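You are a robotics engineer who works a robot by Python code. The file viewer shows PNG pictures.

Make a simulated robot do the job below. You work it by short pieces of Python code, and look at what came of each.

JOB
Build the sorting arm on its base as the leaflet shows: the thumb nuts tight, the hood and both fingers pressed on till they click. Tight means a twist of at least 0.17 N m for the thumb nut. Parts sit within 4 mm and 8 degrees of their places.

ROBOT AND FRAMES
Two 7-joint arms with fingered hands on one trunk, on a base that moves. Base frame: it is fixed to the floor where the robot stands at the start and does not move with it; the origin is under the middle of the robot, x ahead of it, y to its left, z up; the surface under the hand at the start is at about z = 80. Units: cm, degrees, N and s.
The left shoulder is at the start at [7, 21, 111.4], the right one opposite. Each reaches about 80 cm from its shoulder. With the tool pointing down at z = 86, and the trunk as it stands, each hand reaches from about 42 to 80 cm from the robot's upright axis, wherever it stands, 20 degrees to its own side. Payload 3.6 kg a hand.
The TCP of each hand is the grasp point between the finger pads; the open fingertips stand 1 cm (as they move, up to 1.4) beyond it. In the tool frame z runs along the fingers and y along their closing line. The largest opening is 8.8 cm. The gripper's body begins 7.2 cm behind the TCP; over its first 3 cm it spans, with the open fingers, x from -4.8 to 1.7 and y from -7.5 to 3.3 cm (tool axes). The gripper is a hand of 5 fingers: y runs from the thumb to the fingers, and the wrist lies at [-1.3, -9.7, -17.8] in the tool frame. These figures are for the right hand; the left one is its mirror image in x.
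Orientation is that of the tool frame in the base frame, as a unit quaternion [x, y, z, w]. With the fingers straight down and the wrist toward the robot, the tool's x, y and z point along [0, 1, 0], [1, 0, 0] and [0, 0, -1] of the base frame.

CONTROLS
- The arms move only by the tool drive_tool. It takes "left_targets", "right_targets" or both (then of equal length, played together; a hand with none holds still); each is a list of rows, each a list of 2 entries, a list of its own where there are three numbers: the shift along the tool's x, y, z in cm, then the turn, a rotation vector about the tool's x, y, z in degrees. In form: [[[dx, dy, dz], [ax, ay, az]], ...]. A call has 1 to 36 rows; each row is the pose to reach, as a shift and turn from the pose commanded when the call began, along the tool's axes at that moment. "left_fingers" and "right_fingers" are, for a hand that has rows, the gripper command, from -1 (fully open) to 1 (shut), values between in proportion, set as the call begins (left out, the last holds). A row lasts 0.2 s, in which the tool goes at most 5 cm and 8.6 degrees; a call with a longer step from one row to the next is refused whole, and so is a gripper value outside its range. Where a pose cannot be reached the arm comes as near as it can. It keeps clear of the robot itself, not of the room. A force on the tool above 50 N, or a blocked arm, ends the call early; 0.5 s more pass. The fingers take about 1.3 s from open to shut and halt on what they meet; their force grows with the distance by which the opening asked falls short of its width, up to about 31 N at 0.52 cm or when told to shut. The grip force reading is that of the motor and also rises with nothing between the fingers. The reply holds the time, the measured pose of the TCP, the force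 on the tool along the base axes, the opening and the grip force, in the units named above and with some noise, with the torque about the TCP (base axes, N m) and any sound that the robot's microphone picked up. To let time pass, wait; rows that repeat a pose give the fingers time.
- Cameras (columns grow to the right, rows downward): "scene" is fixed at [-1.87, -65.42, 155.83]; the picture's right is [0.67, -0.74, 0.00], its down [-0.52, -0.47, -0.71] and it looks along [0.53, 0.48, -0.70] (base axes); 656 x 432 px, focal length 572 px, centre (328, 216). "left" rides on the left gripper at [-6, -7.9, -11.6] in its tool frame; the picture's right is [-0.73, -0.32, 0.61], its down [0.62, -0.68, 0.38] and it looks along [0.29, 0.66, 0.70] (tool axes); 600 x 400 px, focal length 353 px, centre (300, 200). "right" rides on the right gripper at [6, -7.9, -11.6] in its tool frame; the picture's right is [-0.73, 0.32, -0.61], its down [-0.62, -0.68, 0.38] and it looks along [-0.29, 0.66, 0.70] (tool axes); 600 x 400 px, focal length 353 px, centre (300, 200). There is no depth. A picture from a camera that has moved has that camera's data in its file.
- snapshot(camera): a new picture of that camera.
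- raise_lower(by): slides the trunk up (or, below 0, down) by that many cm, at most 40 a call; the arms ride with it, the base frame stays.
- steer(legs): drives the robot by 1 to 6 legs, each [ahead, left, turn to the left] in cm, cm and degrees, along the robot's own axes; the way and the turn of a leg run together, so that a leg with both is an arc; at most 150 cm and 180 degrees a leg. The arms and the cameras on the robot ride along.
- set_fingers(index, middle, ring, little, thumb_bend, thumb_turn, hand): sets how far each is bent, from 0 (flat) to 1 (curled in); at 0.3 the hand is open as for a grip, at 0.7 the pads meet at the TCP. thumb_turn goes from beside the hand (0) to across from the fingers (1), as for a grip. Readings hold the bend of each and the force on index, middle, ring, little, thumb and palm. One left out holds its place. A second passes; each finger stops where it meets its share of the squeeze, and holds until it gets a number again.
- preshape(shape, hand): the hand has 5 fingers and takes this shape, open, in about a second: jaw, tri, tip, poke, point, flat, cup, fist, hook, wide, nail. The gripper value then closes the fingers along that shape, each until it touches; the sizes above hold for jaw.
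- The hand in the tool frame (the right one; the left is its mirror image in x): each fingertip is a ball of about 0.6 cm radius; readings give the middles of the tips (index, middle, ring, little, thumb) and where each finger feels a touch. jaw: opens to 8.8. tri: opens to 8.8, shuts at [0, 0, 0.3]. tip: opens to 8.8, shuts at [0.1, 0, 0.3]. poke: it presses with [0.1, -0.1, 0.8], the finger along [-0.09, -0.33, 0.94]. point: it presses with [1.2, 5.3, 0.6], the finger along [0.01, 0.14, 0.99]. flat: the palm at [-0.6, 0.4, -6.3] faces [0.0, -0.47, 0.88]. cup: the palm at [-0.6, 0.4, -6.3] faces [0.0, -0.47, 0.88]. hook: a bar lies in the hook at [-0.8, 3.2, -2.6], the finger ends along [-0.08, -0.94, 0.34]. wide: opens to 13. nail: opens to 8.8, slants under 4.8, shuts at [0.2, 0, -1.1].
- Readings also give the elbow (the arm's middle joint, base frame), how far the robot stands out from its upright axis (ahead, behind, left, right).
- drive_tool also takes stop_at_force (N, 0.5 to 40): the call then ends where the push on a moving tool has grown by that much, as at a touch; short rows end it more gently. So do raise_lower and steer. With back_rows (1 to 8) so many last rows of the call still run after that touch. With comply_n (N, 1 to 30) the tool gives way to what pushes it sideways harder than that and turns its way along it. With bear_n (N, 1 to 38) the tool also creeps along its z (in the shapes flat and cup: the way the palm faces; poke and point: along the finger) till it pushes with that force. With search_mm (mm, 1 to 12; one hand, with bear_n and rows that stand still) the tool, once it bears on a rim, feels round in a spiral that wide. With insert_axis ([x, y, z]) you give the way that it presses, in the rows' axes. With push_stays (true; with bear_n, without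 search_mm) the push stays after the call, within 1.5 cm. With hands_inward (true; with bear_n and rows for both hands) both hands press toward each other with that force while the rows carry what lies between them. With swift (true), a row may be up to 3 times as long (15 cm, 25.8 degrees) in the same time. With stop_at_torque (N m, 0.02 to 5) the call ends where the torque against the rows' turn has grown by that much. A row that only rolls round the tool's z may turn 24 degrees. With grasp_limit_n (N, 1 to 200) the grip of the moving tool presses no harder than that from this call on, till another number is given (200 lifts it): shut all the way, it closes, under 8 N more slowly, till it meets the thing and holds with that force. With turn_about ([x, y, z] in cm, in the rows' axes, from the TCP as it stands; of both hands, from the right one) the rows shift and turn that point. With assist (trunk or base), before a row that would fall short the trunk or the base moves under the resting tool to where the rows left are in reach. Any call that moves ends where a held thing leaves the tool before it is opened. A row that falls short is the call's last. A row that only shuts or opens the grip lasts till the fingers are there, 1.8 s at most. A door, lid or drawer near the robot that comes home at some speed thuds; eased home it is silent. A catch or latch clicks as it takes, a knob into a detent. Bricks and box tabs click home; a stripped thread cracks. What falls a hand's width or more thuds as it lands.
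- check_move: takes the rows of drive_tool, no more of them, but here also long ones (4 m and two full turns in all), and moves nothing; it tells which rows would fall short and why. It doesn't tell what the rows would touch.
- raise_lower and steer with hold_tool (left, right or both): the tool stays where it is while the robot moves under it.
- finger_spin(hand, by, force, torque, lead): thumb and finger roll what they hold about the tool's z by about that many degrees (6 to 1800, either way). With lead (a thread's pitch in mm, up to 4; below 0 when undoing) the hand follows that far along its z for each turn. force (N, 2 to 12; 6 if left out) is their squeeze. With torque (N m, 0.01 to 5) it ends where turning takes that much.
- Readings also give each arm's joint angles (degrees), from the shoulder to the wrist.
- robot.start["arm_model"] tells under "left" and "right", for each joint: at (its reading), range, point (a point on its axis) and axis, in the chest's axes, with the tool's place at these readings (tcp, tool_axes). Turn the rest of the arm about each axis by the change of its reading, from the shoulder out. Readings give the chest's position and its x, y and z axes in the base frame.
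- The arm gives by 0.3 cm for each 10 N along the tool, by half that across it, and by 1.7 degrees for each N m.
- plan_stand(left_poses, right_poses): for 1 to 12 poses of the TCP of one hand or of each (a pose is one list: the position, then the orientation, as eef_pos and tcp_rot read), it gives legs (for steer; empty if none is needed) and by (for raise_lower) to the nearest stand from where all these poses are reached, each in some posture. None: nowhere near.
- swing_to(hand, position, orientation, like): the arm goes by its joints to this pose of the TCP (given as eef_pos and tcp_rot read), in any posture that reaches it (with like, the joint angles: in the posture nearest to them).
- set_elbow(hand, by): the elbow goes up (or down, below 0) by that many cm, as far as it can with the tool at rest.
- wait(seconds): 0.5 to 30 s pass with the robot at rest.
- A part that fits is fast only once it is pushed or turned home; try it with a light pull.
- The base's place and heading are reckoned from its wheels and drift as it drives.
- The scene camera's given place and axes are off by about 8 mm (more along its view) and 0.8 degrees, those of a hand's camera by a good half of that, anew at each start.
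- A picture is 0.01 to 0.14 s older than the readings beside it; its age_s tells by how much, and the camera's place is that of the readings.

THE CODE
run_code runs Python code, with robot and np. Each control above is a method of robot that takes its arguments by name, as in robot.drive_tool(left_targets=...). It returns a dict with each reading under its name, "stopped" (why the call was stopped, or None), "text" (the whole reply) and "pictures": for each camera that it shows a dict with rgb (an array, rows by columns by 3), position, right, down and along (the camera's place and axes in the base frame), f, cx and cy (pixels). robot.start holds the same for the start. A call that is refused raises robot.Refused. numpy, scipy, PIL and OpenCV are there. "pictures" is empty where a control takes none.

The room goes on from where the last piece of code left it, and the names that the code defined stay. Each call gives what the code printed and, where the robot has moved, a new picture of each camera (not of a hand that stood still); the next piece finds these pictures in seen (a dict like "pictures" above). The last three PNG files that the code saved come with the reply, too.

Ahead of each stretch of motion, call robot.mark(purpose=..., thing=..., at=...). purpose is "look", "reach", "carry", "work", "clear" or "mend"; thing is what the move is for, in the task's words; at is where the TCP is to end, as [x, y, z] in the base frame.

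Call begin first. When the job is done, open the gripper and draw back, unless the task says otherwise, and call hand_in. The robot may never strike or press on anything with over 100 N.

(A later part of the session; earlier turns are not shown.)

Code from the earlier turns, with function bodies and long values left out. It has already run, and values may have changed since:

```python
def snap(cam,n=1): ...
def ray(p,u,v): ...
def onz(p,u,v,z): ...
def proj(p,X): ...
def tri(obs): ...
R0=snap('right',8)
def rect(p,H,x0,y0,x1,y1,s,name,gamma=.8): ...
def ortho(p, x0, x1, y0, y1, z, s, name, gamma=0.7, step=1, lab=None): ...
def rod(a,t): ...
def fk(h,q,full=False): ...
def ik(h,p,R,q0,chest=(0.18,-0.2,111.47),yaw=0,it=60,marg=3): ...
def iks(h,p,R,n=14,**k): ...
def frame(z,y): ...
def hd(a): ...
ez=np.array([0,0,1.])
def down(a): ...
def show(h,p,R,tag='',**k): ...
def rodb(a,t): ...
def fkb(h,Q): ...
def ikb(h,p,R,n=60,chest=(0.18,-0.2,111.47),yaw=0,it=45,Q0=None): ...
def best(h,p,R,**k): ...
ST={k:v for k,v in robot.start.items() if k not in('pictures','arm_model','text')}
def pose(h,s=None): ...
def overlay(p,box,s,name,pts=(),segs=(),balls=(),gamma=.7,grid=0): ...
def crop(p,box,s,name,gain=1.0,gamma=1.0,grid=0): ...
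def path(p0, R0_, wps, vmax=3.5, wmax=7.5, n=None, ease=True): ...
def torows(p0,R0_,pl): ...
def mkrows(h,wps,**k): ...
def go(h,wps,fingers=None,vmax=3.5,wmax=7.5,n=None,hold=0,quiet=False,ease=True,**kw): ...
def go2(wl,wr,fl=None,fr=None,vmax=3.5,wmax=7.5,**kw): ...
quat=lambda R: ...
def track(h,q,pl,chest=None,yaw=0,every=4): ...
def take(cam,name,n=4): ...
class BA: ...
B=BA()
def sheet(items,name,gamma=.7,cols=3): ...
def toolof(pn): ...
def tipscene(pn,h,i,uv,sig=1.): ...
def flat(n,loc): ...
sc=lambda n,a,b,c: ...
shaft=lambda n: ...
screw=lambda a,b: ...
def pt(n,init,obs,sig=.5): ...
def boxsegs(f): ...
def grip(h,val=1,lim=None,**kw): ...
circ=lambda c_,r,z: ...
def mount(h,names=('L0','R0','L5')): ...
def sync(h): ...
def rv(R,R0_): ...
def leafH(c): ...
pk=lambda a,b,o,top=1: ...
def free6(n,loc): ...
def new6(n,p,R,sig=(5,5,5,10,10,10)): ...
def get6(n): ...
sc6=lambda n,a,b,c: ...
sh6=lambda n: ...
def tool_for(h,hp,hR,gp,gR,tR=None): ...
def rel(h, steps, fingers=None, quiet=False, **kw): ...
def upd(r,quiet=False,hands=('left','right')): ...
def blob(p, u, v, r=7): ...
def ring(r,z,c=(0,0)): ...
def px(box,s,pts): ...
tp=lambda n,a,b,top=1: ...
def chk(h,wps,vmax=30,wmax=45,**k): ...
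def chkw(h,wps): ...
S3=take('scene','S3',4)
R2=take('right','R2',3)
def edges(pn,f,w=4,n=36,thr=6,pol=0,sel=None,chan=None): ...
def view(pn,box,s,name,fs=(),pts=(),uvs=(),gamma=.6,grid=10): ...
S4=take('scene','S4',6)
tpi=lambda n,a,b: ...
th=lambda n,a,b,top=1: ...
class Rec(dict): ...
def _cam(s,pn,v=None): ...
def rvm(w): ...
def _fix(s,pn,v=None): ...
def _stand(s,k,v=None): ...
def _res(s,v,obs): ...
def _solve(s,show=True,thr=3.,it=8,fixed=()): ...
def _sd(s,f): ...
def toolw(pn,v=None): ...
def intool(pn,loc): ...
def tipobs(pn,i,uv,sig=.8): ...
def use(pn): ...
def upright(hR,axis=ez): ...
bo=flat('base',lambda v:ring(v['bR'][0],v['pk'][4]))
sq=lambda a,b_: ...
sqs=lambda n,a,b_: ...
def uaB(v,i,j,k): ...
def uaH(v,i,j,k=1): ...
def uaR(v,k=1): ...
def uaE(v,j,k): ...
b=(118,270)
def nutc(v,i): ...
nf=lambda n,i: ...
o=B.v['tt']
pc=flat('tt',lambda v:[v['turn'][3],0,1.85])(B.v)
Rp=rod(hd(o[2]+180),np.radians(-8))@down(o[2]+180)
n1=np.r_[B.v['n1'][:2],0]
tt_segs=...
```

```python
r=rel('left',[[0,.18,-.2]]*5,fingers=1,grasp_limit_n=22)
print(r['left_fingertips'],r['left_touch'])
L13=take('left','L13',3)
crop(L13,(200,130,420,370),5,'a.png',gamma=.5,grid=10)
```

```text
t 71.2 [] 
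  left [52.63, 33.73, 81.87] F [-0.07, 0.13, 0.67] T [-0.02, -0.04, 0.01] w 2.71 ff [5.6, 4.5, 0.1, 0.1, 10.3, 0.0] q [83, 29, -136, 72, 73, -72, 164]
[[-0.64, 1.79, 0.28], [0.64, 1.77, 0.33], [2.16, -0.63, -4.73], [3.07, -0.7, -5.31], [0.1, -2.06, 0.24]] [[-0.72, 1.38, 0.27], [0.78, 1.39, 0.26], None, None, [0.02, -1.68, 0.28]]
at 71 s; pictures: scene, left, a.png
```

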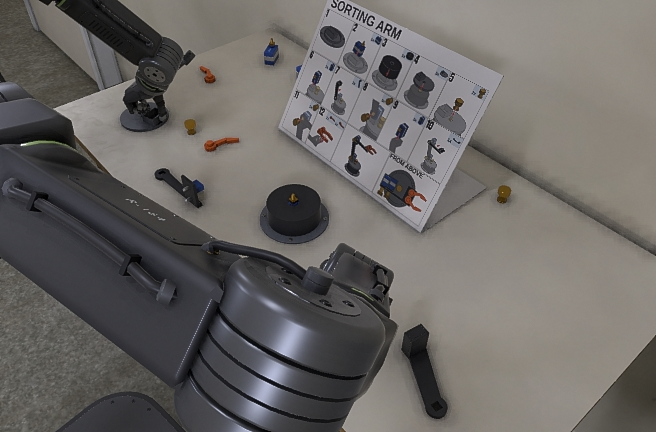

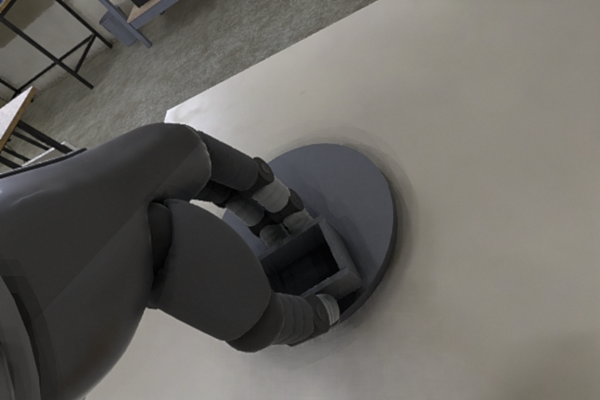

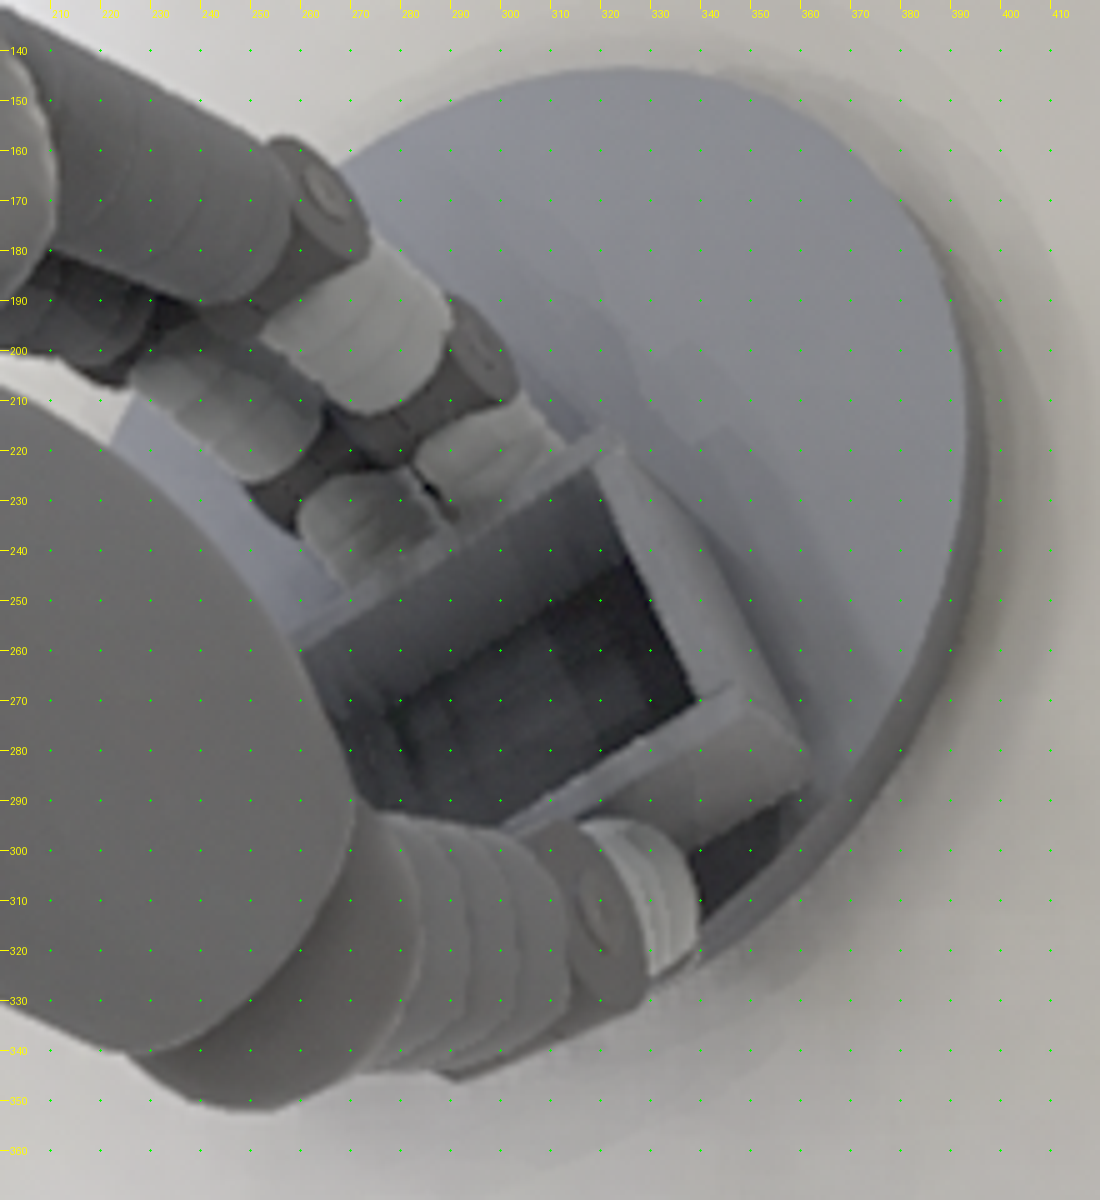

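```python
t,R=use('L13')
o=B.v['tt'];hp=np.array([o[0],o[1],B.v['tz'][0]]);hR=rod(ez,np.radians(o[2]))
gR=rod(ez,np.radians(B.v['base'][2]+90));bc=np.r_[B.v['base'][:2],0]
p1,R1_=tool_for('left',hp,hR,bc+[0,0,87.0],gR);print(p1)
HIN=(R.T@(hp-t),R.T@hR)
Z=lambda a:rod(ez,np.radians(a))
robot.mark(purpose='carry',thing='turntable',at=(p1-[0,0,2.7]).tolist())
wp=[(t+[0,0,2],R),(t+[0,-3,7.5],Z(-15)@R),([52,14,91.5],Z(-100)@R),(p1+[0,2,1.5],Z(-185)@R),(p1,R1_)]
chk('left',wp)
r=go('left',wp,vmax=3.5,wmax=8)
L14=take('left','L14',4);R9=take('right','R9',4);S6=take('scene','S6',6);t,R=toolw('L14');print(t-p1,rv(R,R1_),r['left_touch'])
new6('ht',t+R@HIN[0],R@HIN[1],(.3,.3,.3,2,2,2))
ttop=free6('ht',lambda v:ring(v['turn'][0],v['turn'][1]));tbot=free6('ht',lambda v:ring(v['turn'][0],0))
view('L14',(200,110,480,390),4.3,'a.png',[ttop,tbot,bo],pts=[screw(a,b) for a in(1,-1) for b in (1,-1)])
view('R9',(215,0,375,110),7,'b.png',[ttop,tbot,bo],pts=[screw(a,b) for a in(1,-1) for b in (1,-1)])
view('S6',(245,150,345,250),10,'c.png',[ttop,tbot,bo],pts=[screw(a,b) for a in(1,-1) for b in (1,-1)])
```

```text
[51.48 -7.64 88.91]
check left 5 left hand would fall short: row 5 (row 5: joint 2, 6 at its end (1 is at the shoulder); short by 4.4 cm and 176.0 degrees; another posture of the arm reaches the last pose; with assist the robot looks for a place from which the rows are in reach)
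t 77.4 [] 
  left [51.47, -7.84, 88.87] F [-0.3, 1.0, -0.7] T [0.02, 0.02, 0.0] w 2.19 ff [12.4, 9.0, 0.0, 0.0, 21.3, 0.0] q [72, 4, -98, 50, 120, -56, -64]
[ 0.01  0.1  -0.02] [-0.1  -0.12 -0.19] [[-0.68, 1.43, 0.32], [0.67, 1.53, 0.36], None, None, [0.03, -1.71, 0.22]]
at 77 s; pictures: scene, left, a.png, b.png, c.png
```

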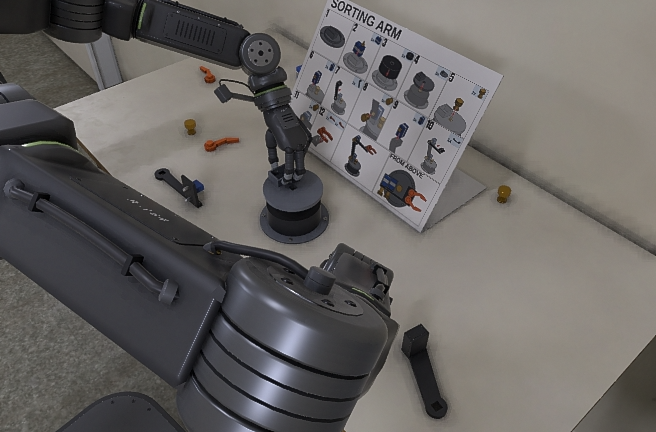

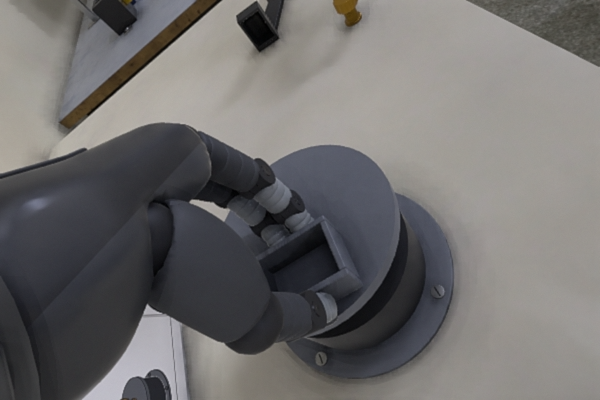

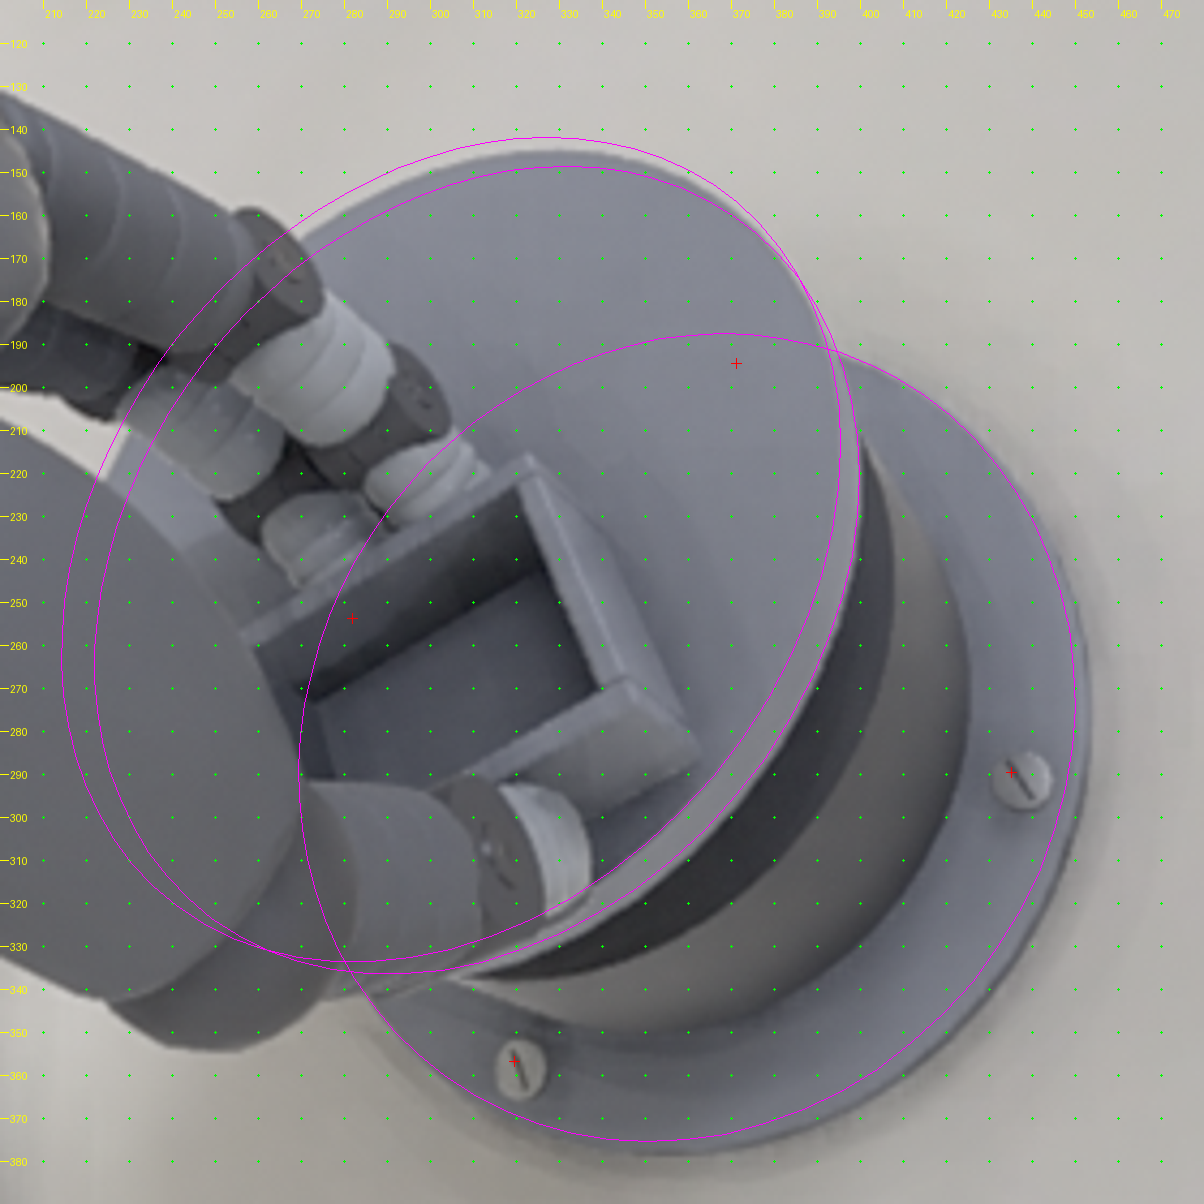

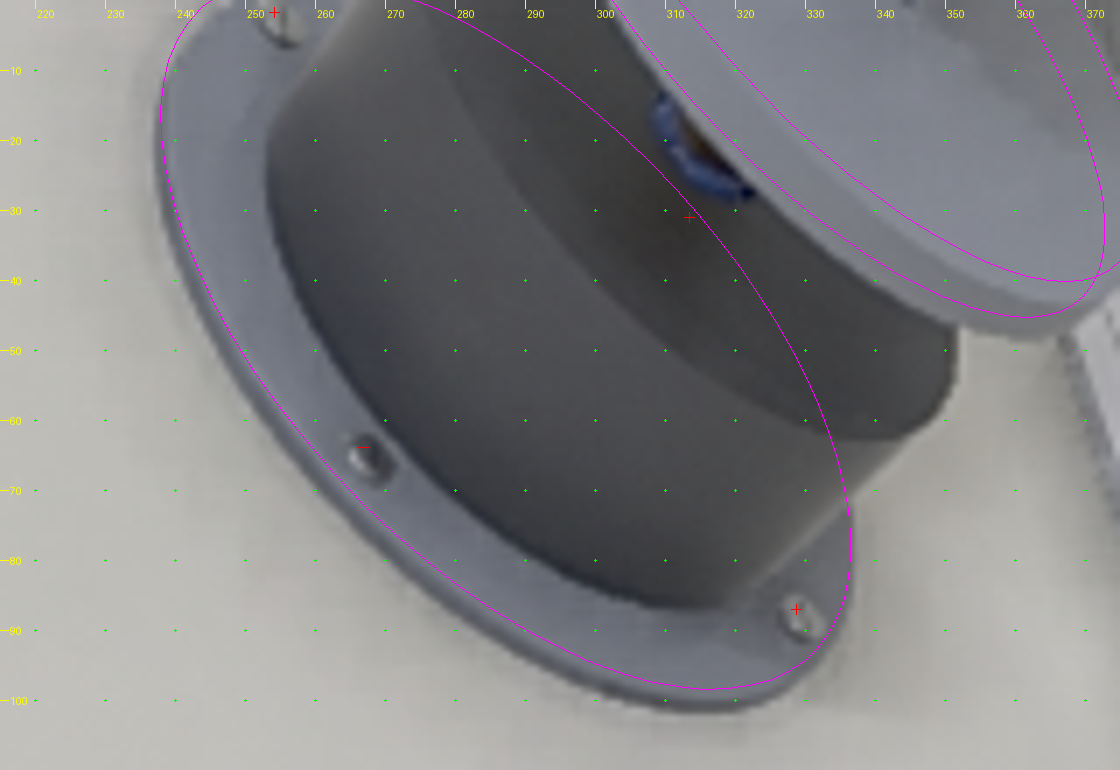

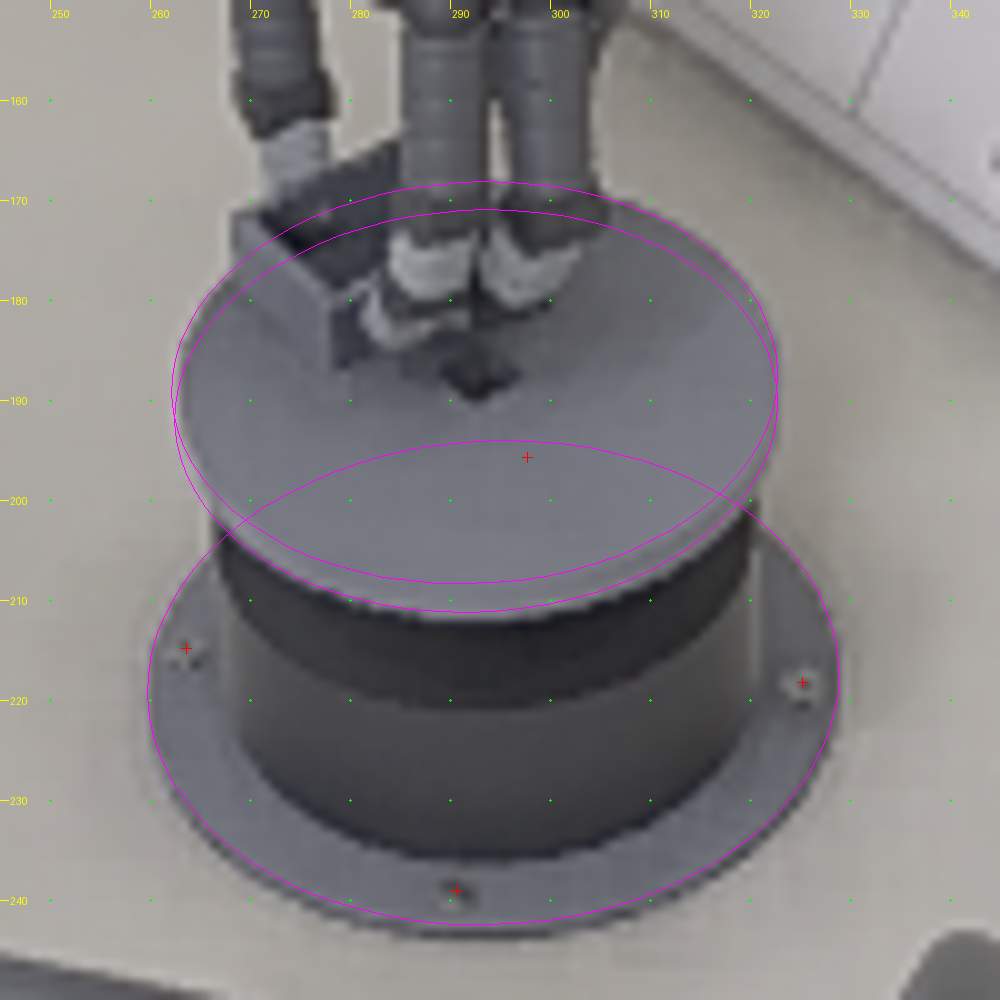

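```python
hoodT=flat('base',lambda v:ring(v['hood'][0],v['pk'][4]+v['hood'][1]));hoodB=flat('base',lambda v:ring(v['hood'][0],v['pk'][4]))
b=(200,110);s_=4.3
B.add('L14',screw(-1,1),px(b,s_,[(1021,780)])[0],.4);B.add('L14',screw(1,1),px(b,s_,[(519,1070)])[0],.4)
B.add('L14',ttop,px(b,s_,[(110,468),(320,232),(440,170),(560,150),(700,182),(780,255)]),.6,'ht')
B.add('L14',tbot,px(b,s_,[(860,480),(838,620),(770,760),(660,880),(540,950)]),.6,'ht')
t6=lambda n,a,b,o=0,top=1:free6(n,lambda v:[v['turn'][3]+a*(v['turn'][5]-o*v['turn2'][0]),b*(v['turn'][4]-o*v['turn2'][0]),v['turn'][2] if top else v['turn'][1]])
for k,uv in {(-1,1):(530,450),(1,1):(640,690),(-1,1,1):(519,484),(1,1,1):(601,686),(1,1,0,0):(705,758)}.items(): B.add('L14',t6('ht',*k),px(b,s_,[uv])[0],.8,'ht')
B.add('L14',hoodB,px(b,s_,[(950,570),(972,690),(940,830),(830,965),(650,1030)]),.7,'hood')
B.add('L14',hoodT,px(b,s_,[(895,550),(875,700),(800,840),(680,940),(560,975)]),.8,'hood')
b=(215,0);s_=7
for ab,uv in {(-1,-1):(372,458),(1,-1):(801,617),(-1,1):(281,22)}.items(): B.add('R9',screw(*ab),px(b,s_,[uv])[0],.6)
B.add('R9',tbot,px(b,s_,[(615,25),(690,130),(800,238),(920,312),(1030,341)]),.6,'ht')
B.add('R9',hoodB,px(b,s_,[(264,170),(310,320),(420,465),(560,572),(690,610)]),.6,'hood');B.add('R9',hoodT,px(b,s_,[(958,355),(940,412),(860,441)]),.7,'hood')
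b=(245,150);s_=10
B.add('S6',tbot,px(b,s_,[(260,555),(360,603),(480,620),(620,595),(720,535)]),.5,'ht');B.add('S6',ttop,px(b,s_,[(660,213),(745,285),(778,385),(200,310),(177,400)]),.6,'ht')
B.add('S6',hoodB,px(b,s_,[(245,750),(340,828),(490,862),(640,830),(740,750)]),.5,'hood');B.add('S6',hoodT,px(b,s_,[(225,585),(330,680),(480,713),(640,680),(740,590)]),.6,'hood')
h6=lambda n,a,b:free6(n,lambda v:[a*v['turn2'][1],b*v['turn2'][1],v['turn'][1]])
for k,uv in {(-1,1):(478,405),(-1,-1):(524,374),(1,1):(432,372)}.items(): B.add('S6',h6('ht',*k),px(b,s_,[uv])[0],.7,'ht')
B.solve(show=['c_left','c_right','c_scene','tz','base','hood','pk','turn','turn2','ht','p_L14','p_R9'])
hp,hR=get6('ht');print(B.est(lambda v:v['ht'][:2]-v['base'][:2]),rv(hR,rod(ez,np.radians(B.v['base'][2]+90))))
```

```text
c_left [ 0.07 -0.   -0.35  0.01  0.01 -0.25] +- [0.05 0.05 0.06 0.13 0.14 0.11]
c_right [ 0.48  0.07  0.33 -0.1  -0.26  0.31] +- [0.05 0.05 0.06 0.13 0.13 0.11]
c_scene [ 0.11  0.6   1.51  0.13  0.36 -0.03] +- [0.15 0.15 0.15 0.09 0.08 0.08]
tz [80.01] +- [0.06]
base [ 51.12 -10.66  -7.54] +- [0.03 0.03 0.15]
hood [4.9  3.8  0.95] +- [0.01 0.03 0.01]
pk [1.3  2.26 0.28 2.11 0.39 1.05] +- [0.02 0.02 0.02 0.06 0.04 0.02]
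turn [5.31 0.71 2.28 3.11 2.06 1.54] +- [0.02 0.05 0.06 0.03 0.02 0.02]
turn2 [0.27 0.59] +- [0.02 0.02]
ht [ 51.21 -10.57  86.87   2.09  -0.56  -1.74] +- [0.04 0.04 0.06 0.36 0.36 0.41]
p_L14 [ 0.04 -0.07 -0.03 -0.03 -0.02  0.04] +- [0.04 0.05 0.05 0.09 0.09 0.09]
p_R9 [-0.04  0.03  0.01  0.02  0.03  0.07] +- [0.05 0.05 0.05 0.09 0.09 0.08]
rms 0.61 [('S3', 'ua', [0.6, -2.1]), ('R0', 'ua', [0.8, -3.1])]
(array([0.09, 0.08]), array([0.02, 0.03])) [ 1.99 -0.68 -1.98]
at 77 s; pictures: none, as the robot has not moved
```

```python
t,R=use('L14');hp,hR=get6('ht');HIN=(R.T@(hp-t),R.T@hR)
gR=rod(ez,np.radians(B.v['base'][2]+90));bc=np.r_[B.v['base'][:2],0]
p1,R1_=tool_for('left',hp,hR,bc+[0,0,85.25],gR);print(p1)
r=go('left',[(p1+[0,0,1.1],R1_),(p1,R1_)],n=4,hold=1,stop_at_force=4)
L15=take('left','L15',4);R10=take('right','R10',4);S7=take('scene','S7',6);t,R=toolw('L15');print(t-p1,rv(R,R1_))
new6('ht2',t+R@HIN[0],R@HIN[1],(.15,.15,.15,.4,.4,.4))
ttop=free6('ht2',lambda v:ring(v['turn'][0],v['turn'][1]));tbot=free6('ht2',lambda v:ring(v['turn'][0],0))
c=B.cam('L15')
for ab in ((-1,1),(1,1)): B.add('L15',screw(*ab),blob(c,*proj(c,screw(*ab)(B.v)),5),.5)
B.add('L15',ttop,edges('L15',ttop,w=4,thr=8,n=40,sel=lambda a:a[1]<165 and a[0]>285),.7,'ht')
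B.add('L15',tbot,edges('L15',tbot,w=3,thr=8,n=40,sel=lambda a:a[1]>225 and a[0]>335),.7,'ht')
B.add('R10',tbot,edges('R10',tbot,w=3,thr=8,n=40,sel=lambda a:a[0]<345 and a[1]>8 and a[1]>(a[0]-310)),.7,'ht')
for ab,uv in {(-1,-1):(372,458),(1,-1):(801,617),(-1,1):(281,22)}.items(): B.add('R10',screw(*ab),px((215,0),7,[uv])[0],.6)
B.add('S7',tbot,edges('S7',tbot,w=2.5,thr=6,n=40,sel=lambda a:a[1]>207),.6,'ht')
B.solve(show=['base','ht2','p_L15'])
hp,hR=get6('ht2');print(B.est(lambda v:v['ht2'][:2]-v['base'][:2]),rv(hR,gR))
view('L15',(230,130,460,370),4,'a.png',[ttop,tbot,bo],pts=[screw(a,b) for a in(1,-1) for b in (1,-1)],uvs=[u for o in B.obs if o[0]=='L15' for u in o[2].reshape(-1,2)],grid=0)
view('R10',(225,0,375,110),6,'b.png',[ttop,tbot,bo],uvs=[u for o in B.obs if o[0]=='R10' for u in o[2].reshape(-1,2)],grid=0)
```

```text
[51.37 -7.62 87.14]
t 78.8 [] 
  left [51.23, -7.81, 87.2] F [0.4, 0.3, -0.8] T [0.04, 0.01, 0.01] w 2.19 ff [12.4, 9.0, 0.1, 0.0, 21.3, 0.1] q [70, 4, -99, 49, 124, -54, -66]
[-0.12 -0.12  0.01] [-0.09  0.41  0.05]
base [ 51.14 -10.65  -7.44] +- [0.03 0.03 0.14]
ht2 [ 50.98 -10.8   85.34  -0.1   -0.     0.  ] +- [0.04 0.04 0.05 0.33 0.33 0.4 ]
p_L15 [-0.02 -0.02  0.04 -0.03 -0.04 -0.11] +- [0.04 0.04 0.05 0.09 0.09 0.09]
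rms 0.65 [('S3', 'ua', [0.6, -2.1]), ('R0', 'ua', [0.8, -3.1]), ('L15', '', [-2.7, -1.7])]
(array([-0.16, -0.15]), array([0.03, 0.03])) [-0.19  0.41  0.05]
at 79 s; pictures: scene, left, a.png, b.png
```

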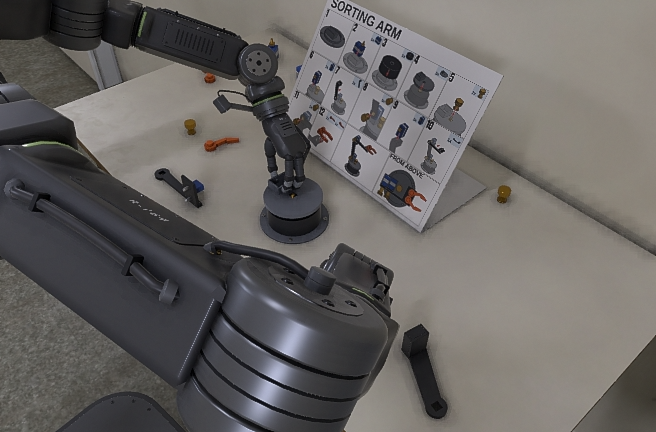

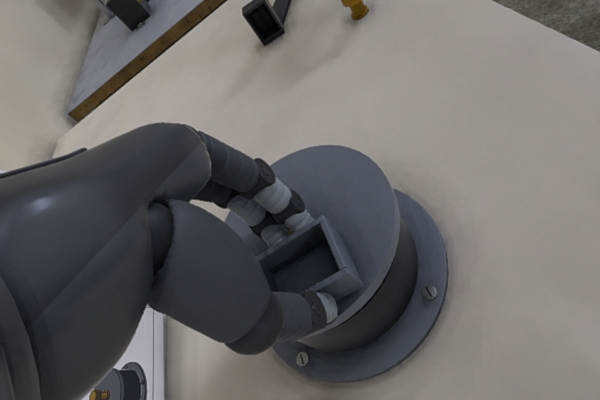

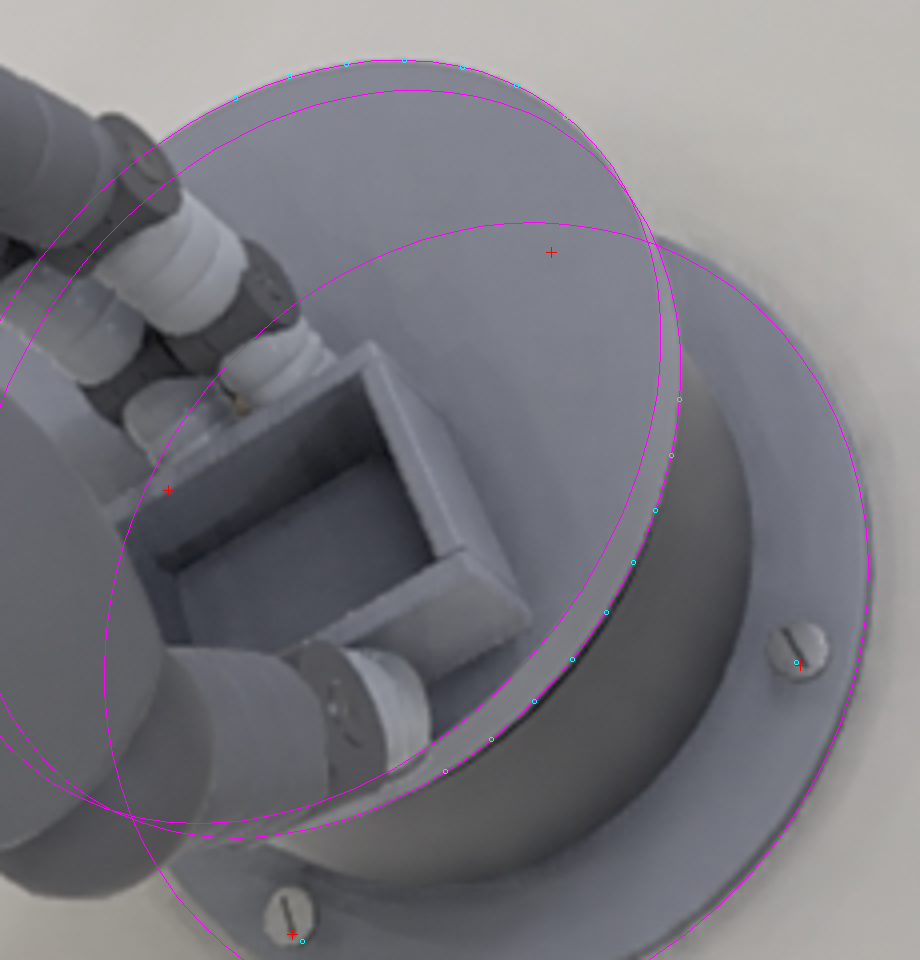

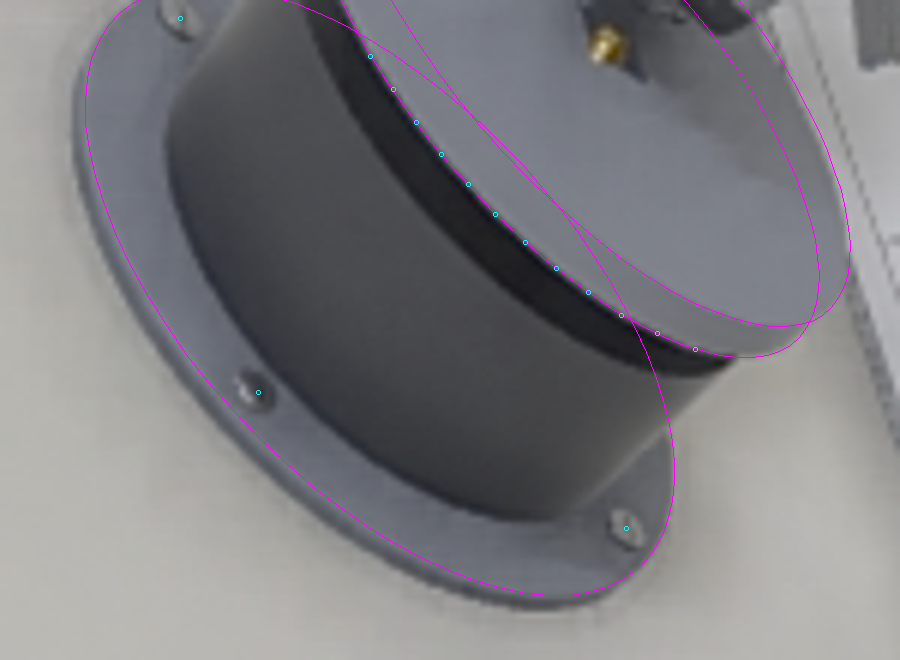

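```python
B.obs=[o for o in B.obs if not(o[0]=='L15' and o[4]=='')]
B.add('L15',screw(-1,1),(429,291.8),.4);B.add('L15',screw(1,1),(302.3,358.8),.4)
B.solve(show=['base','ht2','p_L15'])
hp,hR=get6('ht2');gR=rod(ez,np.radians(B.v['base'][2]+90));d,_=B.est(lambda v:v['base'][:2]-v['ht2'][:2]);print(d,rv(hR,gR))
d=np.r_[d,0];w=-rv(hR,gR)
r=rel('left',[(d,w),(d,w)]+[(d-ez*z,w) for z in np.arange(.15,1.5,.15)],stop_at_force=4)
L16=take('left','L16',3);R11=take('right','R11',3);print(toolw('L16')[0]-toolw('L15')[0])
view('R11',(225,0,375,110),6,'b.png',[flat('base',lambda v:ring(v['turn'][0],4.3))],grid=0)
```

```text
base [ 51.09 -10.69  -7.49] +- [0.03 0.03 0.14]
ht2 [ 51.05 -10.69  85.27  -0.15   0.08   0.  ] +- [0.04 0.04 0.05 0.33 0.33 0.4 ]
p_L15 [ 0.04  0.06 -0.01  0.07 -0.04  0.01] +- [0.04 0.04 0.05 0.09 0.09 0.09]
rms 0.59 [('S3', 'ua', [0.6, -2.1]), ('R0', 'ua', [0.8, -3.1])]
[0.04 0.  ] [-0.25  0.49  0.01]
t 81.8 ["stopped in row 12 (left hand): the force on the tool changed by as much as was asked; the commanded pose now lies on the row's line, as far along as the tool got"] 
  left [51.37, -7.75, 86.14] F [-1.1, 0.1, 1.3] T [0.01, 0.02, -0.02] w 2.2 ff [11.8, 9.4, 0.1, 0.0, 21.9, 0.0] q [68, 3, -99, 46, 123, -54, -67]
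[ 0.07 -0.15 -0.97]
at 82 s; pictures: scene, left, b.png
```

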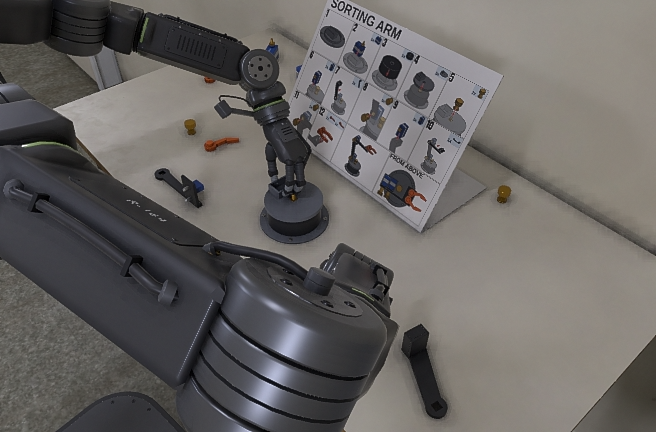

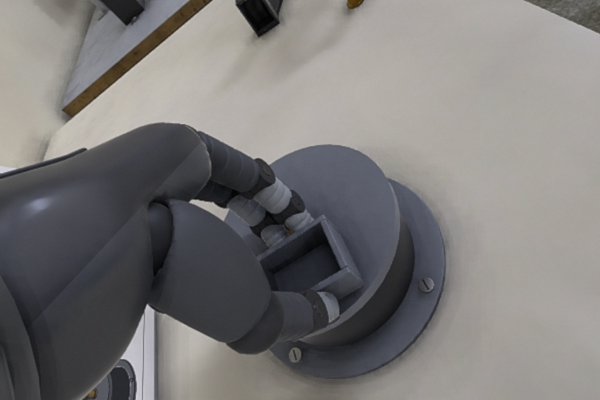

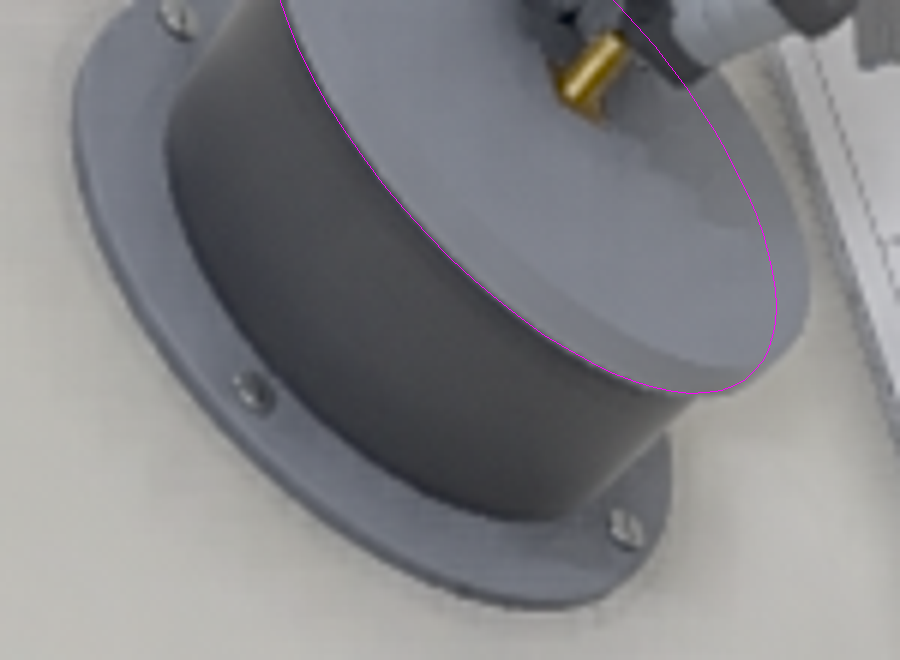

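```python
robot.mark(purpose='clear',thing='turntable',at=[55,6,95])
rel('left',[[0,0,.03]]*2+[[0,0,.6],[0,.1,2]],fingers=.16,quiet=True)
t,R=sync('left')
go('left',[(t+[0,1,3],R),([55,6,95],down(-90))],vmax=3.5)
L17=take('left','L17',4);R12=take('right','R12',4)
view('R12',(172,262,252,332),12,'a.png',[nf('n1',i) for i in range(3)])
crop(L17,(280,70,400,200),8,'b.png',gamma=.6,grid=10)
```

```text
t 85.7 [] 
  left [54.69, 5.85, 95.01] F [0.3, -0.1, -0.6] T [-0.03, -0.01, -0.02] w 3.77 ff [0.1, 0.0, 0.0, 0.1, 0.2, 0.1] q [80, 30, -99, 75, 118, -50, -60]
at 86 s; pictures: scene, left, a.png, b.png
```

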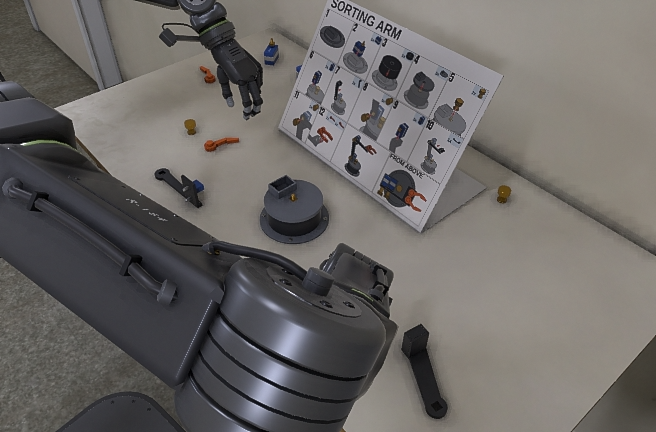

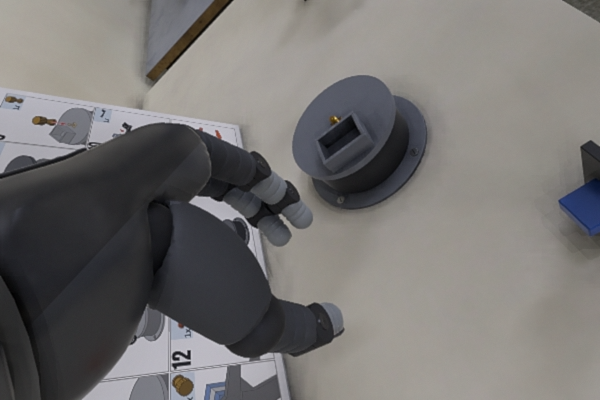

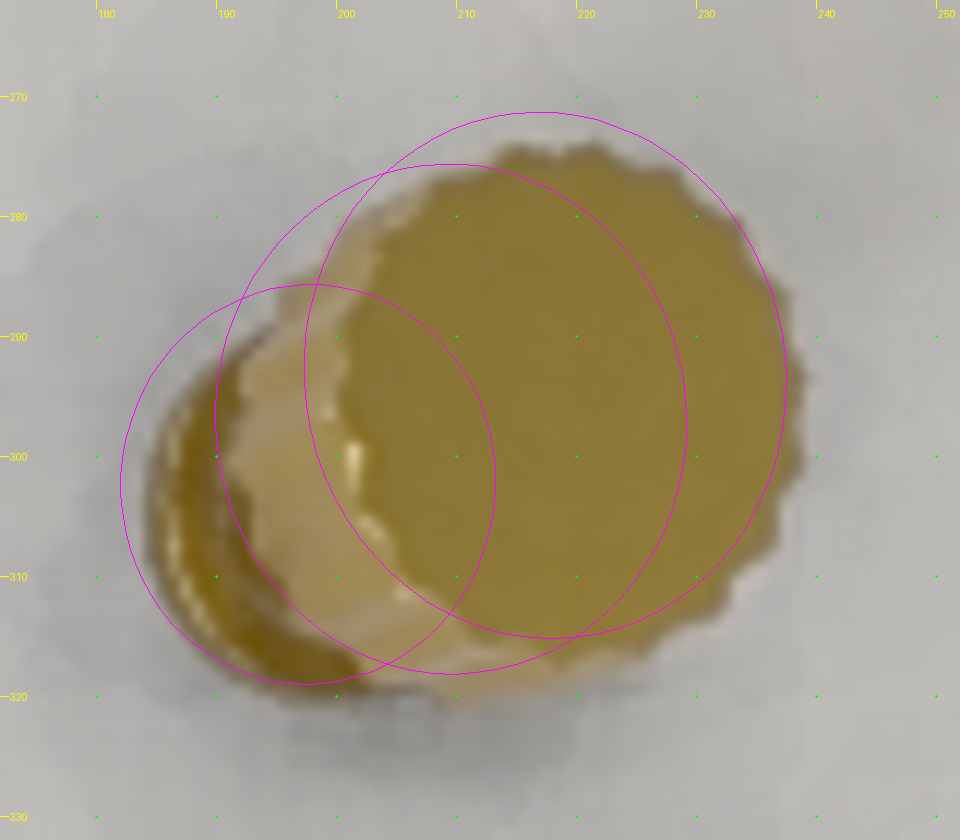

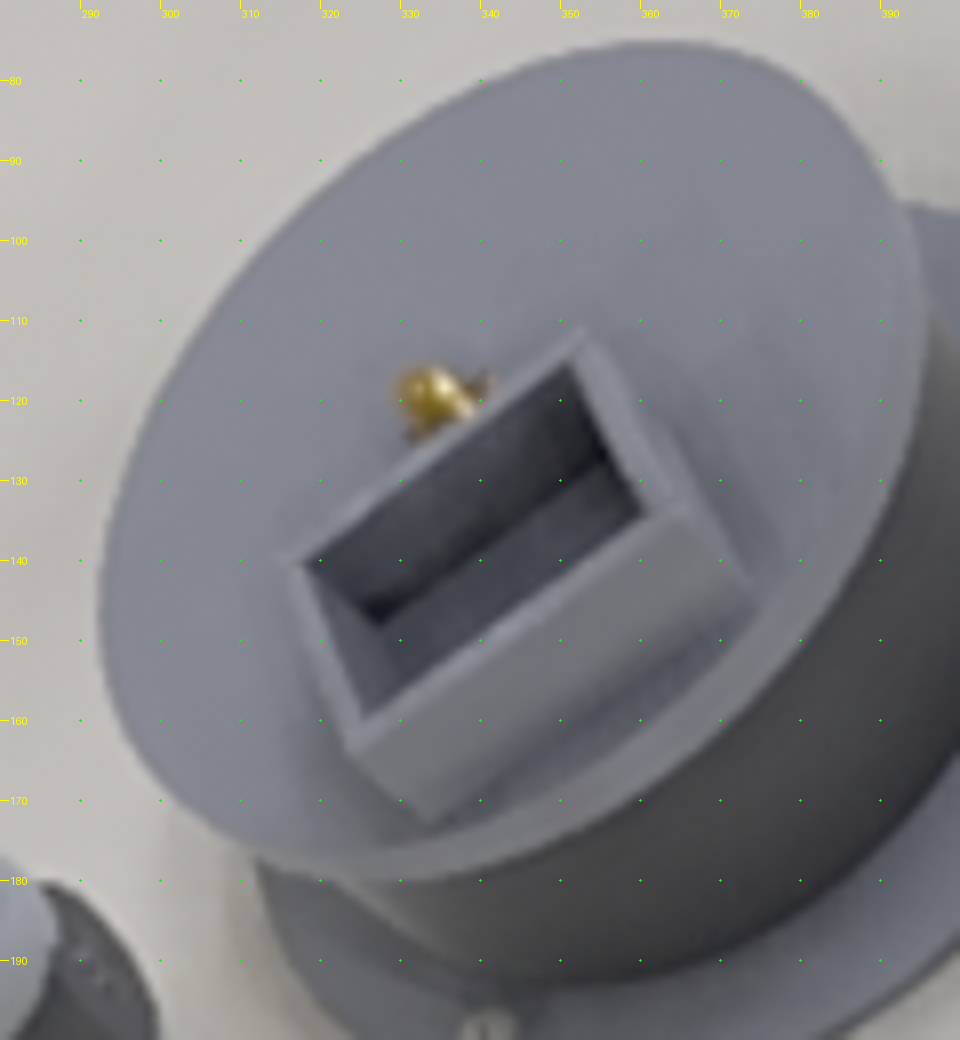

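```python
b=(172,262);s_=12
B.add('R12',nf('n1',0),px(b,s_,[(520,146),(600,148),(680,175),(745,225),(790,292),(808,378),(803,465),(778,545),(728,608),(330,410),(345,335),(372,530),(405,598)]),.6,'nut')
B.add('R12',nf('n1',1),px(b,s_,[(228,460),(245,545),(290,610),(450,705),(285,290)]),.8,'nut')
B.add('R12',nf('n1',2),px(b,s_,[(142,520),(175,625),(240,682),(310,703)]),.6,'nut')
for ab,uv in {(-1,-1):(372,458),(1,-1):(801,617),(-1,1):(281,22)}.items(): B.add('R12',screw(*ab),px((215,0),7,[uv])[0],.6)
b=(280,70);s_=8
new6('ts',[51.09,-10.69,84.3],rod(ez,np.radians(82.5)),(.1,.1,.1,1,1,3))
tsT=free6('ts',lambda v:ring(v['turn'][0],v['turn'][1]));tsB=free6('ts',lambda v:ring(v['turn'][0],0))
B.add('L17',tsT,px(b,s_,[(96,600),(125,720),(145,420),(270,240),(450,100),(660,40),(800,85)]),.5,'ts');B.add('L17',tsB,px(b,s_,[(915,430),(820,620),(650,790),(480,868)]),.6,'ts')
for k,uv in {(-1,1,1):(570,358),(1,1,1):(647,512),(1,-1,1):(361,720),(-1,-1,1):(301,562),(1,-1):(352,758),(1,1):(688,513),(-1,1):(582,326),(1,-1,0,0):(432,828),(1,1,0,0):(757,592)}.items(): B.add('L17',t6('ts',*k),px(b,s_,[uv])[0],.6,'ts')
B.add('L17',hoodB,px(b,s_,[(550,988),(700,962),(850,870)]),.6,'hood')
B.add('L17',screw(1,1),(340.7,199.5),.8);B.add('L17',screw(-1,1),(413,152),.8)
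B.par('stud',[51.09,-10.69,86.0],.3)
B.add('L17',lambda v:v['stud'],px(b,s_,[(422,388)])[0],.7,'stud');B.add('S4',lambda v:v['stud'],(292.9,194.9),.6,'stud')
B.add(None,lambda v:v['stud'][:2]-v['ts'][:2],0,.04)
B.solve(show=['base','ts','stud','turn','nut','n1','tz'])
n1=np.r_[B.v['n1'][:2],0]
robot.mark(purpose='reach',thing='first thumb nut',at=(n1+[0,0,82.55]).tolist())
upd(robot.preshape(shape='tip',hand='right'),hands=('right',));print(ST['right_fingertips'])
use('R12');Rn=down(35);g=n1-.1*Rn[:,0]+.05*Rn[:,1]+[0,0,82.55]
go('right',[(g+[0,0,3],Rn),(g,Rn)],fingers=.1,vmax=2,hold=1)
R13=take('right','R13',3);print(toolw('R13')[0]-g,ST['right_fingertips'])
view('R13',(220,190,370,340),6,'a.png',[nf('n1',i) for i in range(3)])
```

```text
base [ 51.09 -10.7   -7.5 ] +- [0.03 0.02 0.13]
ts [ 51.07 -10.66  84.3    0.01  -0.02   0.24] +- [0.04 0.06 0.06 0.32 0.35 0.37]
stud [ 51.05 -10.66  85.97] +- [0.05 0.06 0.08]
turn [5.29 0.74 2.32 3.1  2.07 1.54] +- [0.02 0.04 0.05 0.03 0.01 0.01]
nut [1.17 2.79 1.69 0.94 0.3 ] +- [   0.01    0.05    0.07    0.03 1000.  ]
n1 [ 35.18 -33.97  -0.  ] +- [0.05 0.04 0.  ]
tz [80.05] +- [0.05]
rms 0.59 [('S3', 'ua', [0.6, -2.1]), ('R0', 'ua', [0.8, -3.2])]
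t 86.6 [] 
  right [35.16, -34.0, 89.17] F [0.2, 0.1, -0.6] T [-0.01, 0.0, 0.02] w 8.53 ff [0.1, 0.1, 0.0, 0.1, 0.1, 0.1] q [-14, 94, -30, 118, 94, -15, -32]
[[0.05, 4.78, 0.28], [-0.71, -0.29, -3.48], [-2.23, -0.52, -4.38], [-3.05, -0.72, -4.61], [0.0, -5.03, 0.04]]
t 88.2 [] 
  right [35.43, -34.09, 82.52] F [-1.0, 0.7, -0.2] T [0.03, 0.0, 0.01] w 3.98 ff [0.0, 0.0, 0.0, 0.1, 0.0, 0.0] q [-14, 79, -32, 111, 62, -17, -5]
[ 0.19  0.02 -0.15] [[-0.01, 2.48, 0.28], [-0.78, -0.24, -3.88], [-2.06, -0.6, -4.68], [-3.1, -0.66, -5.23], [0.07, -2.67, 0.26]]
at 88 s; pictures: scene, right, a.png
```

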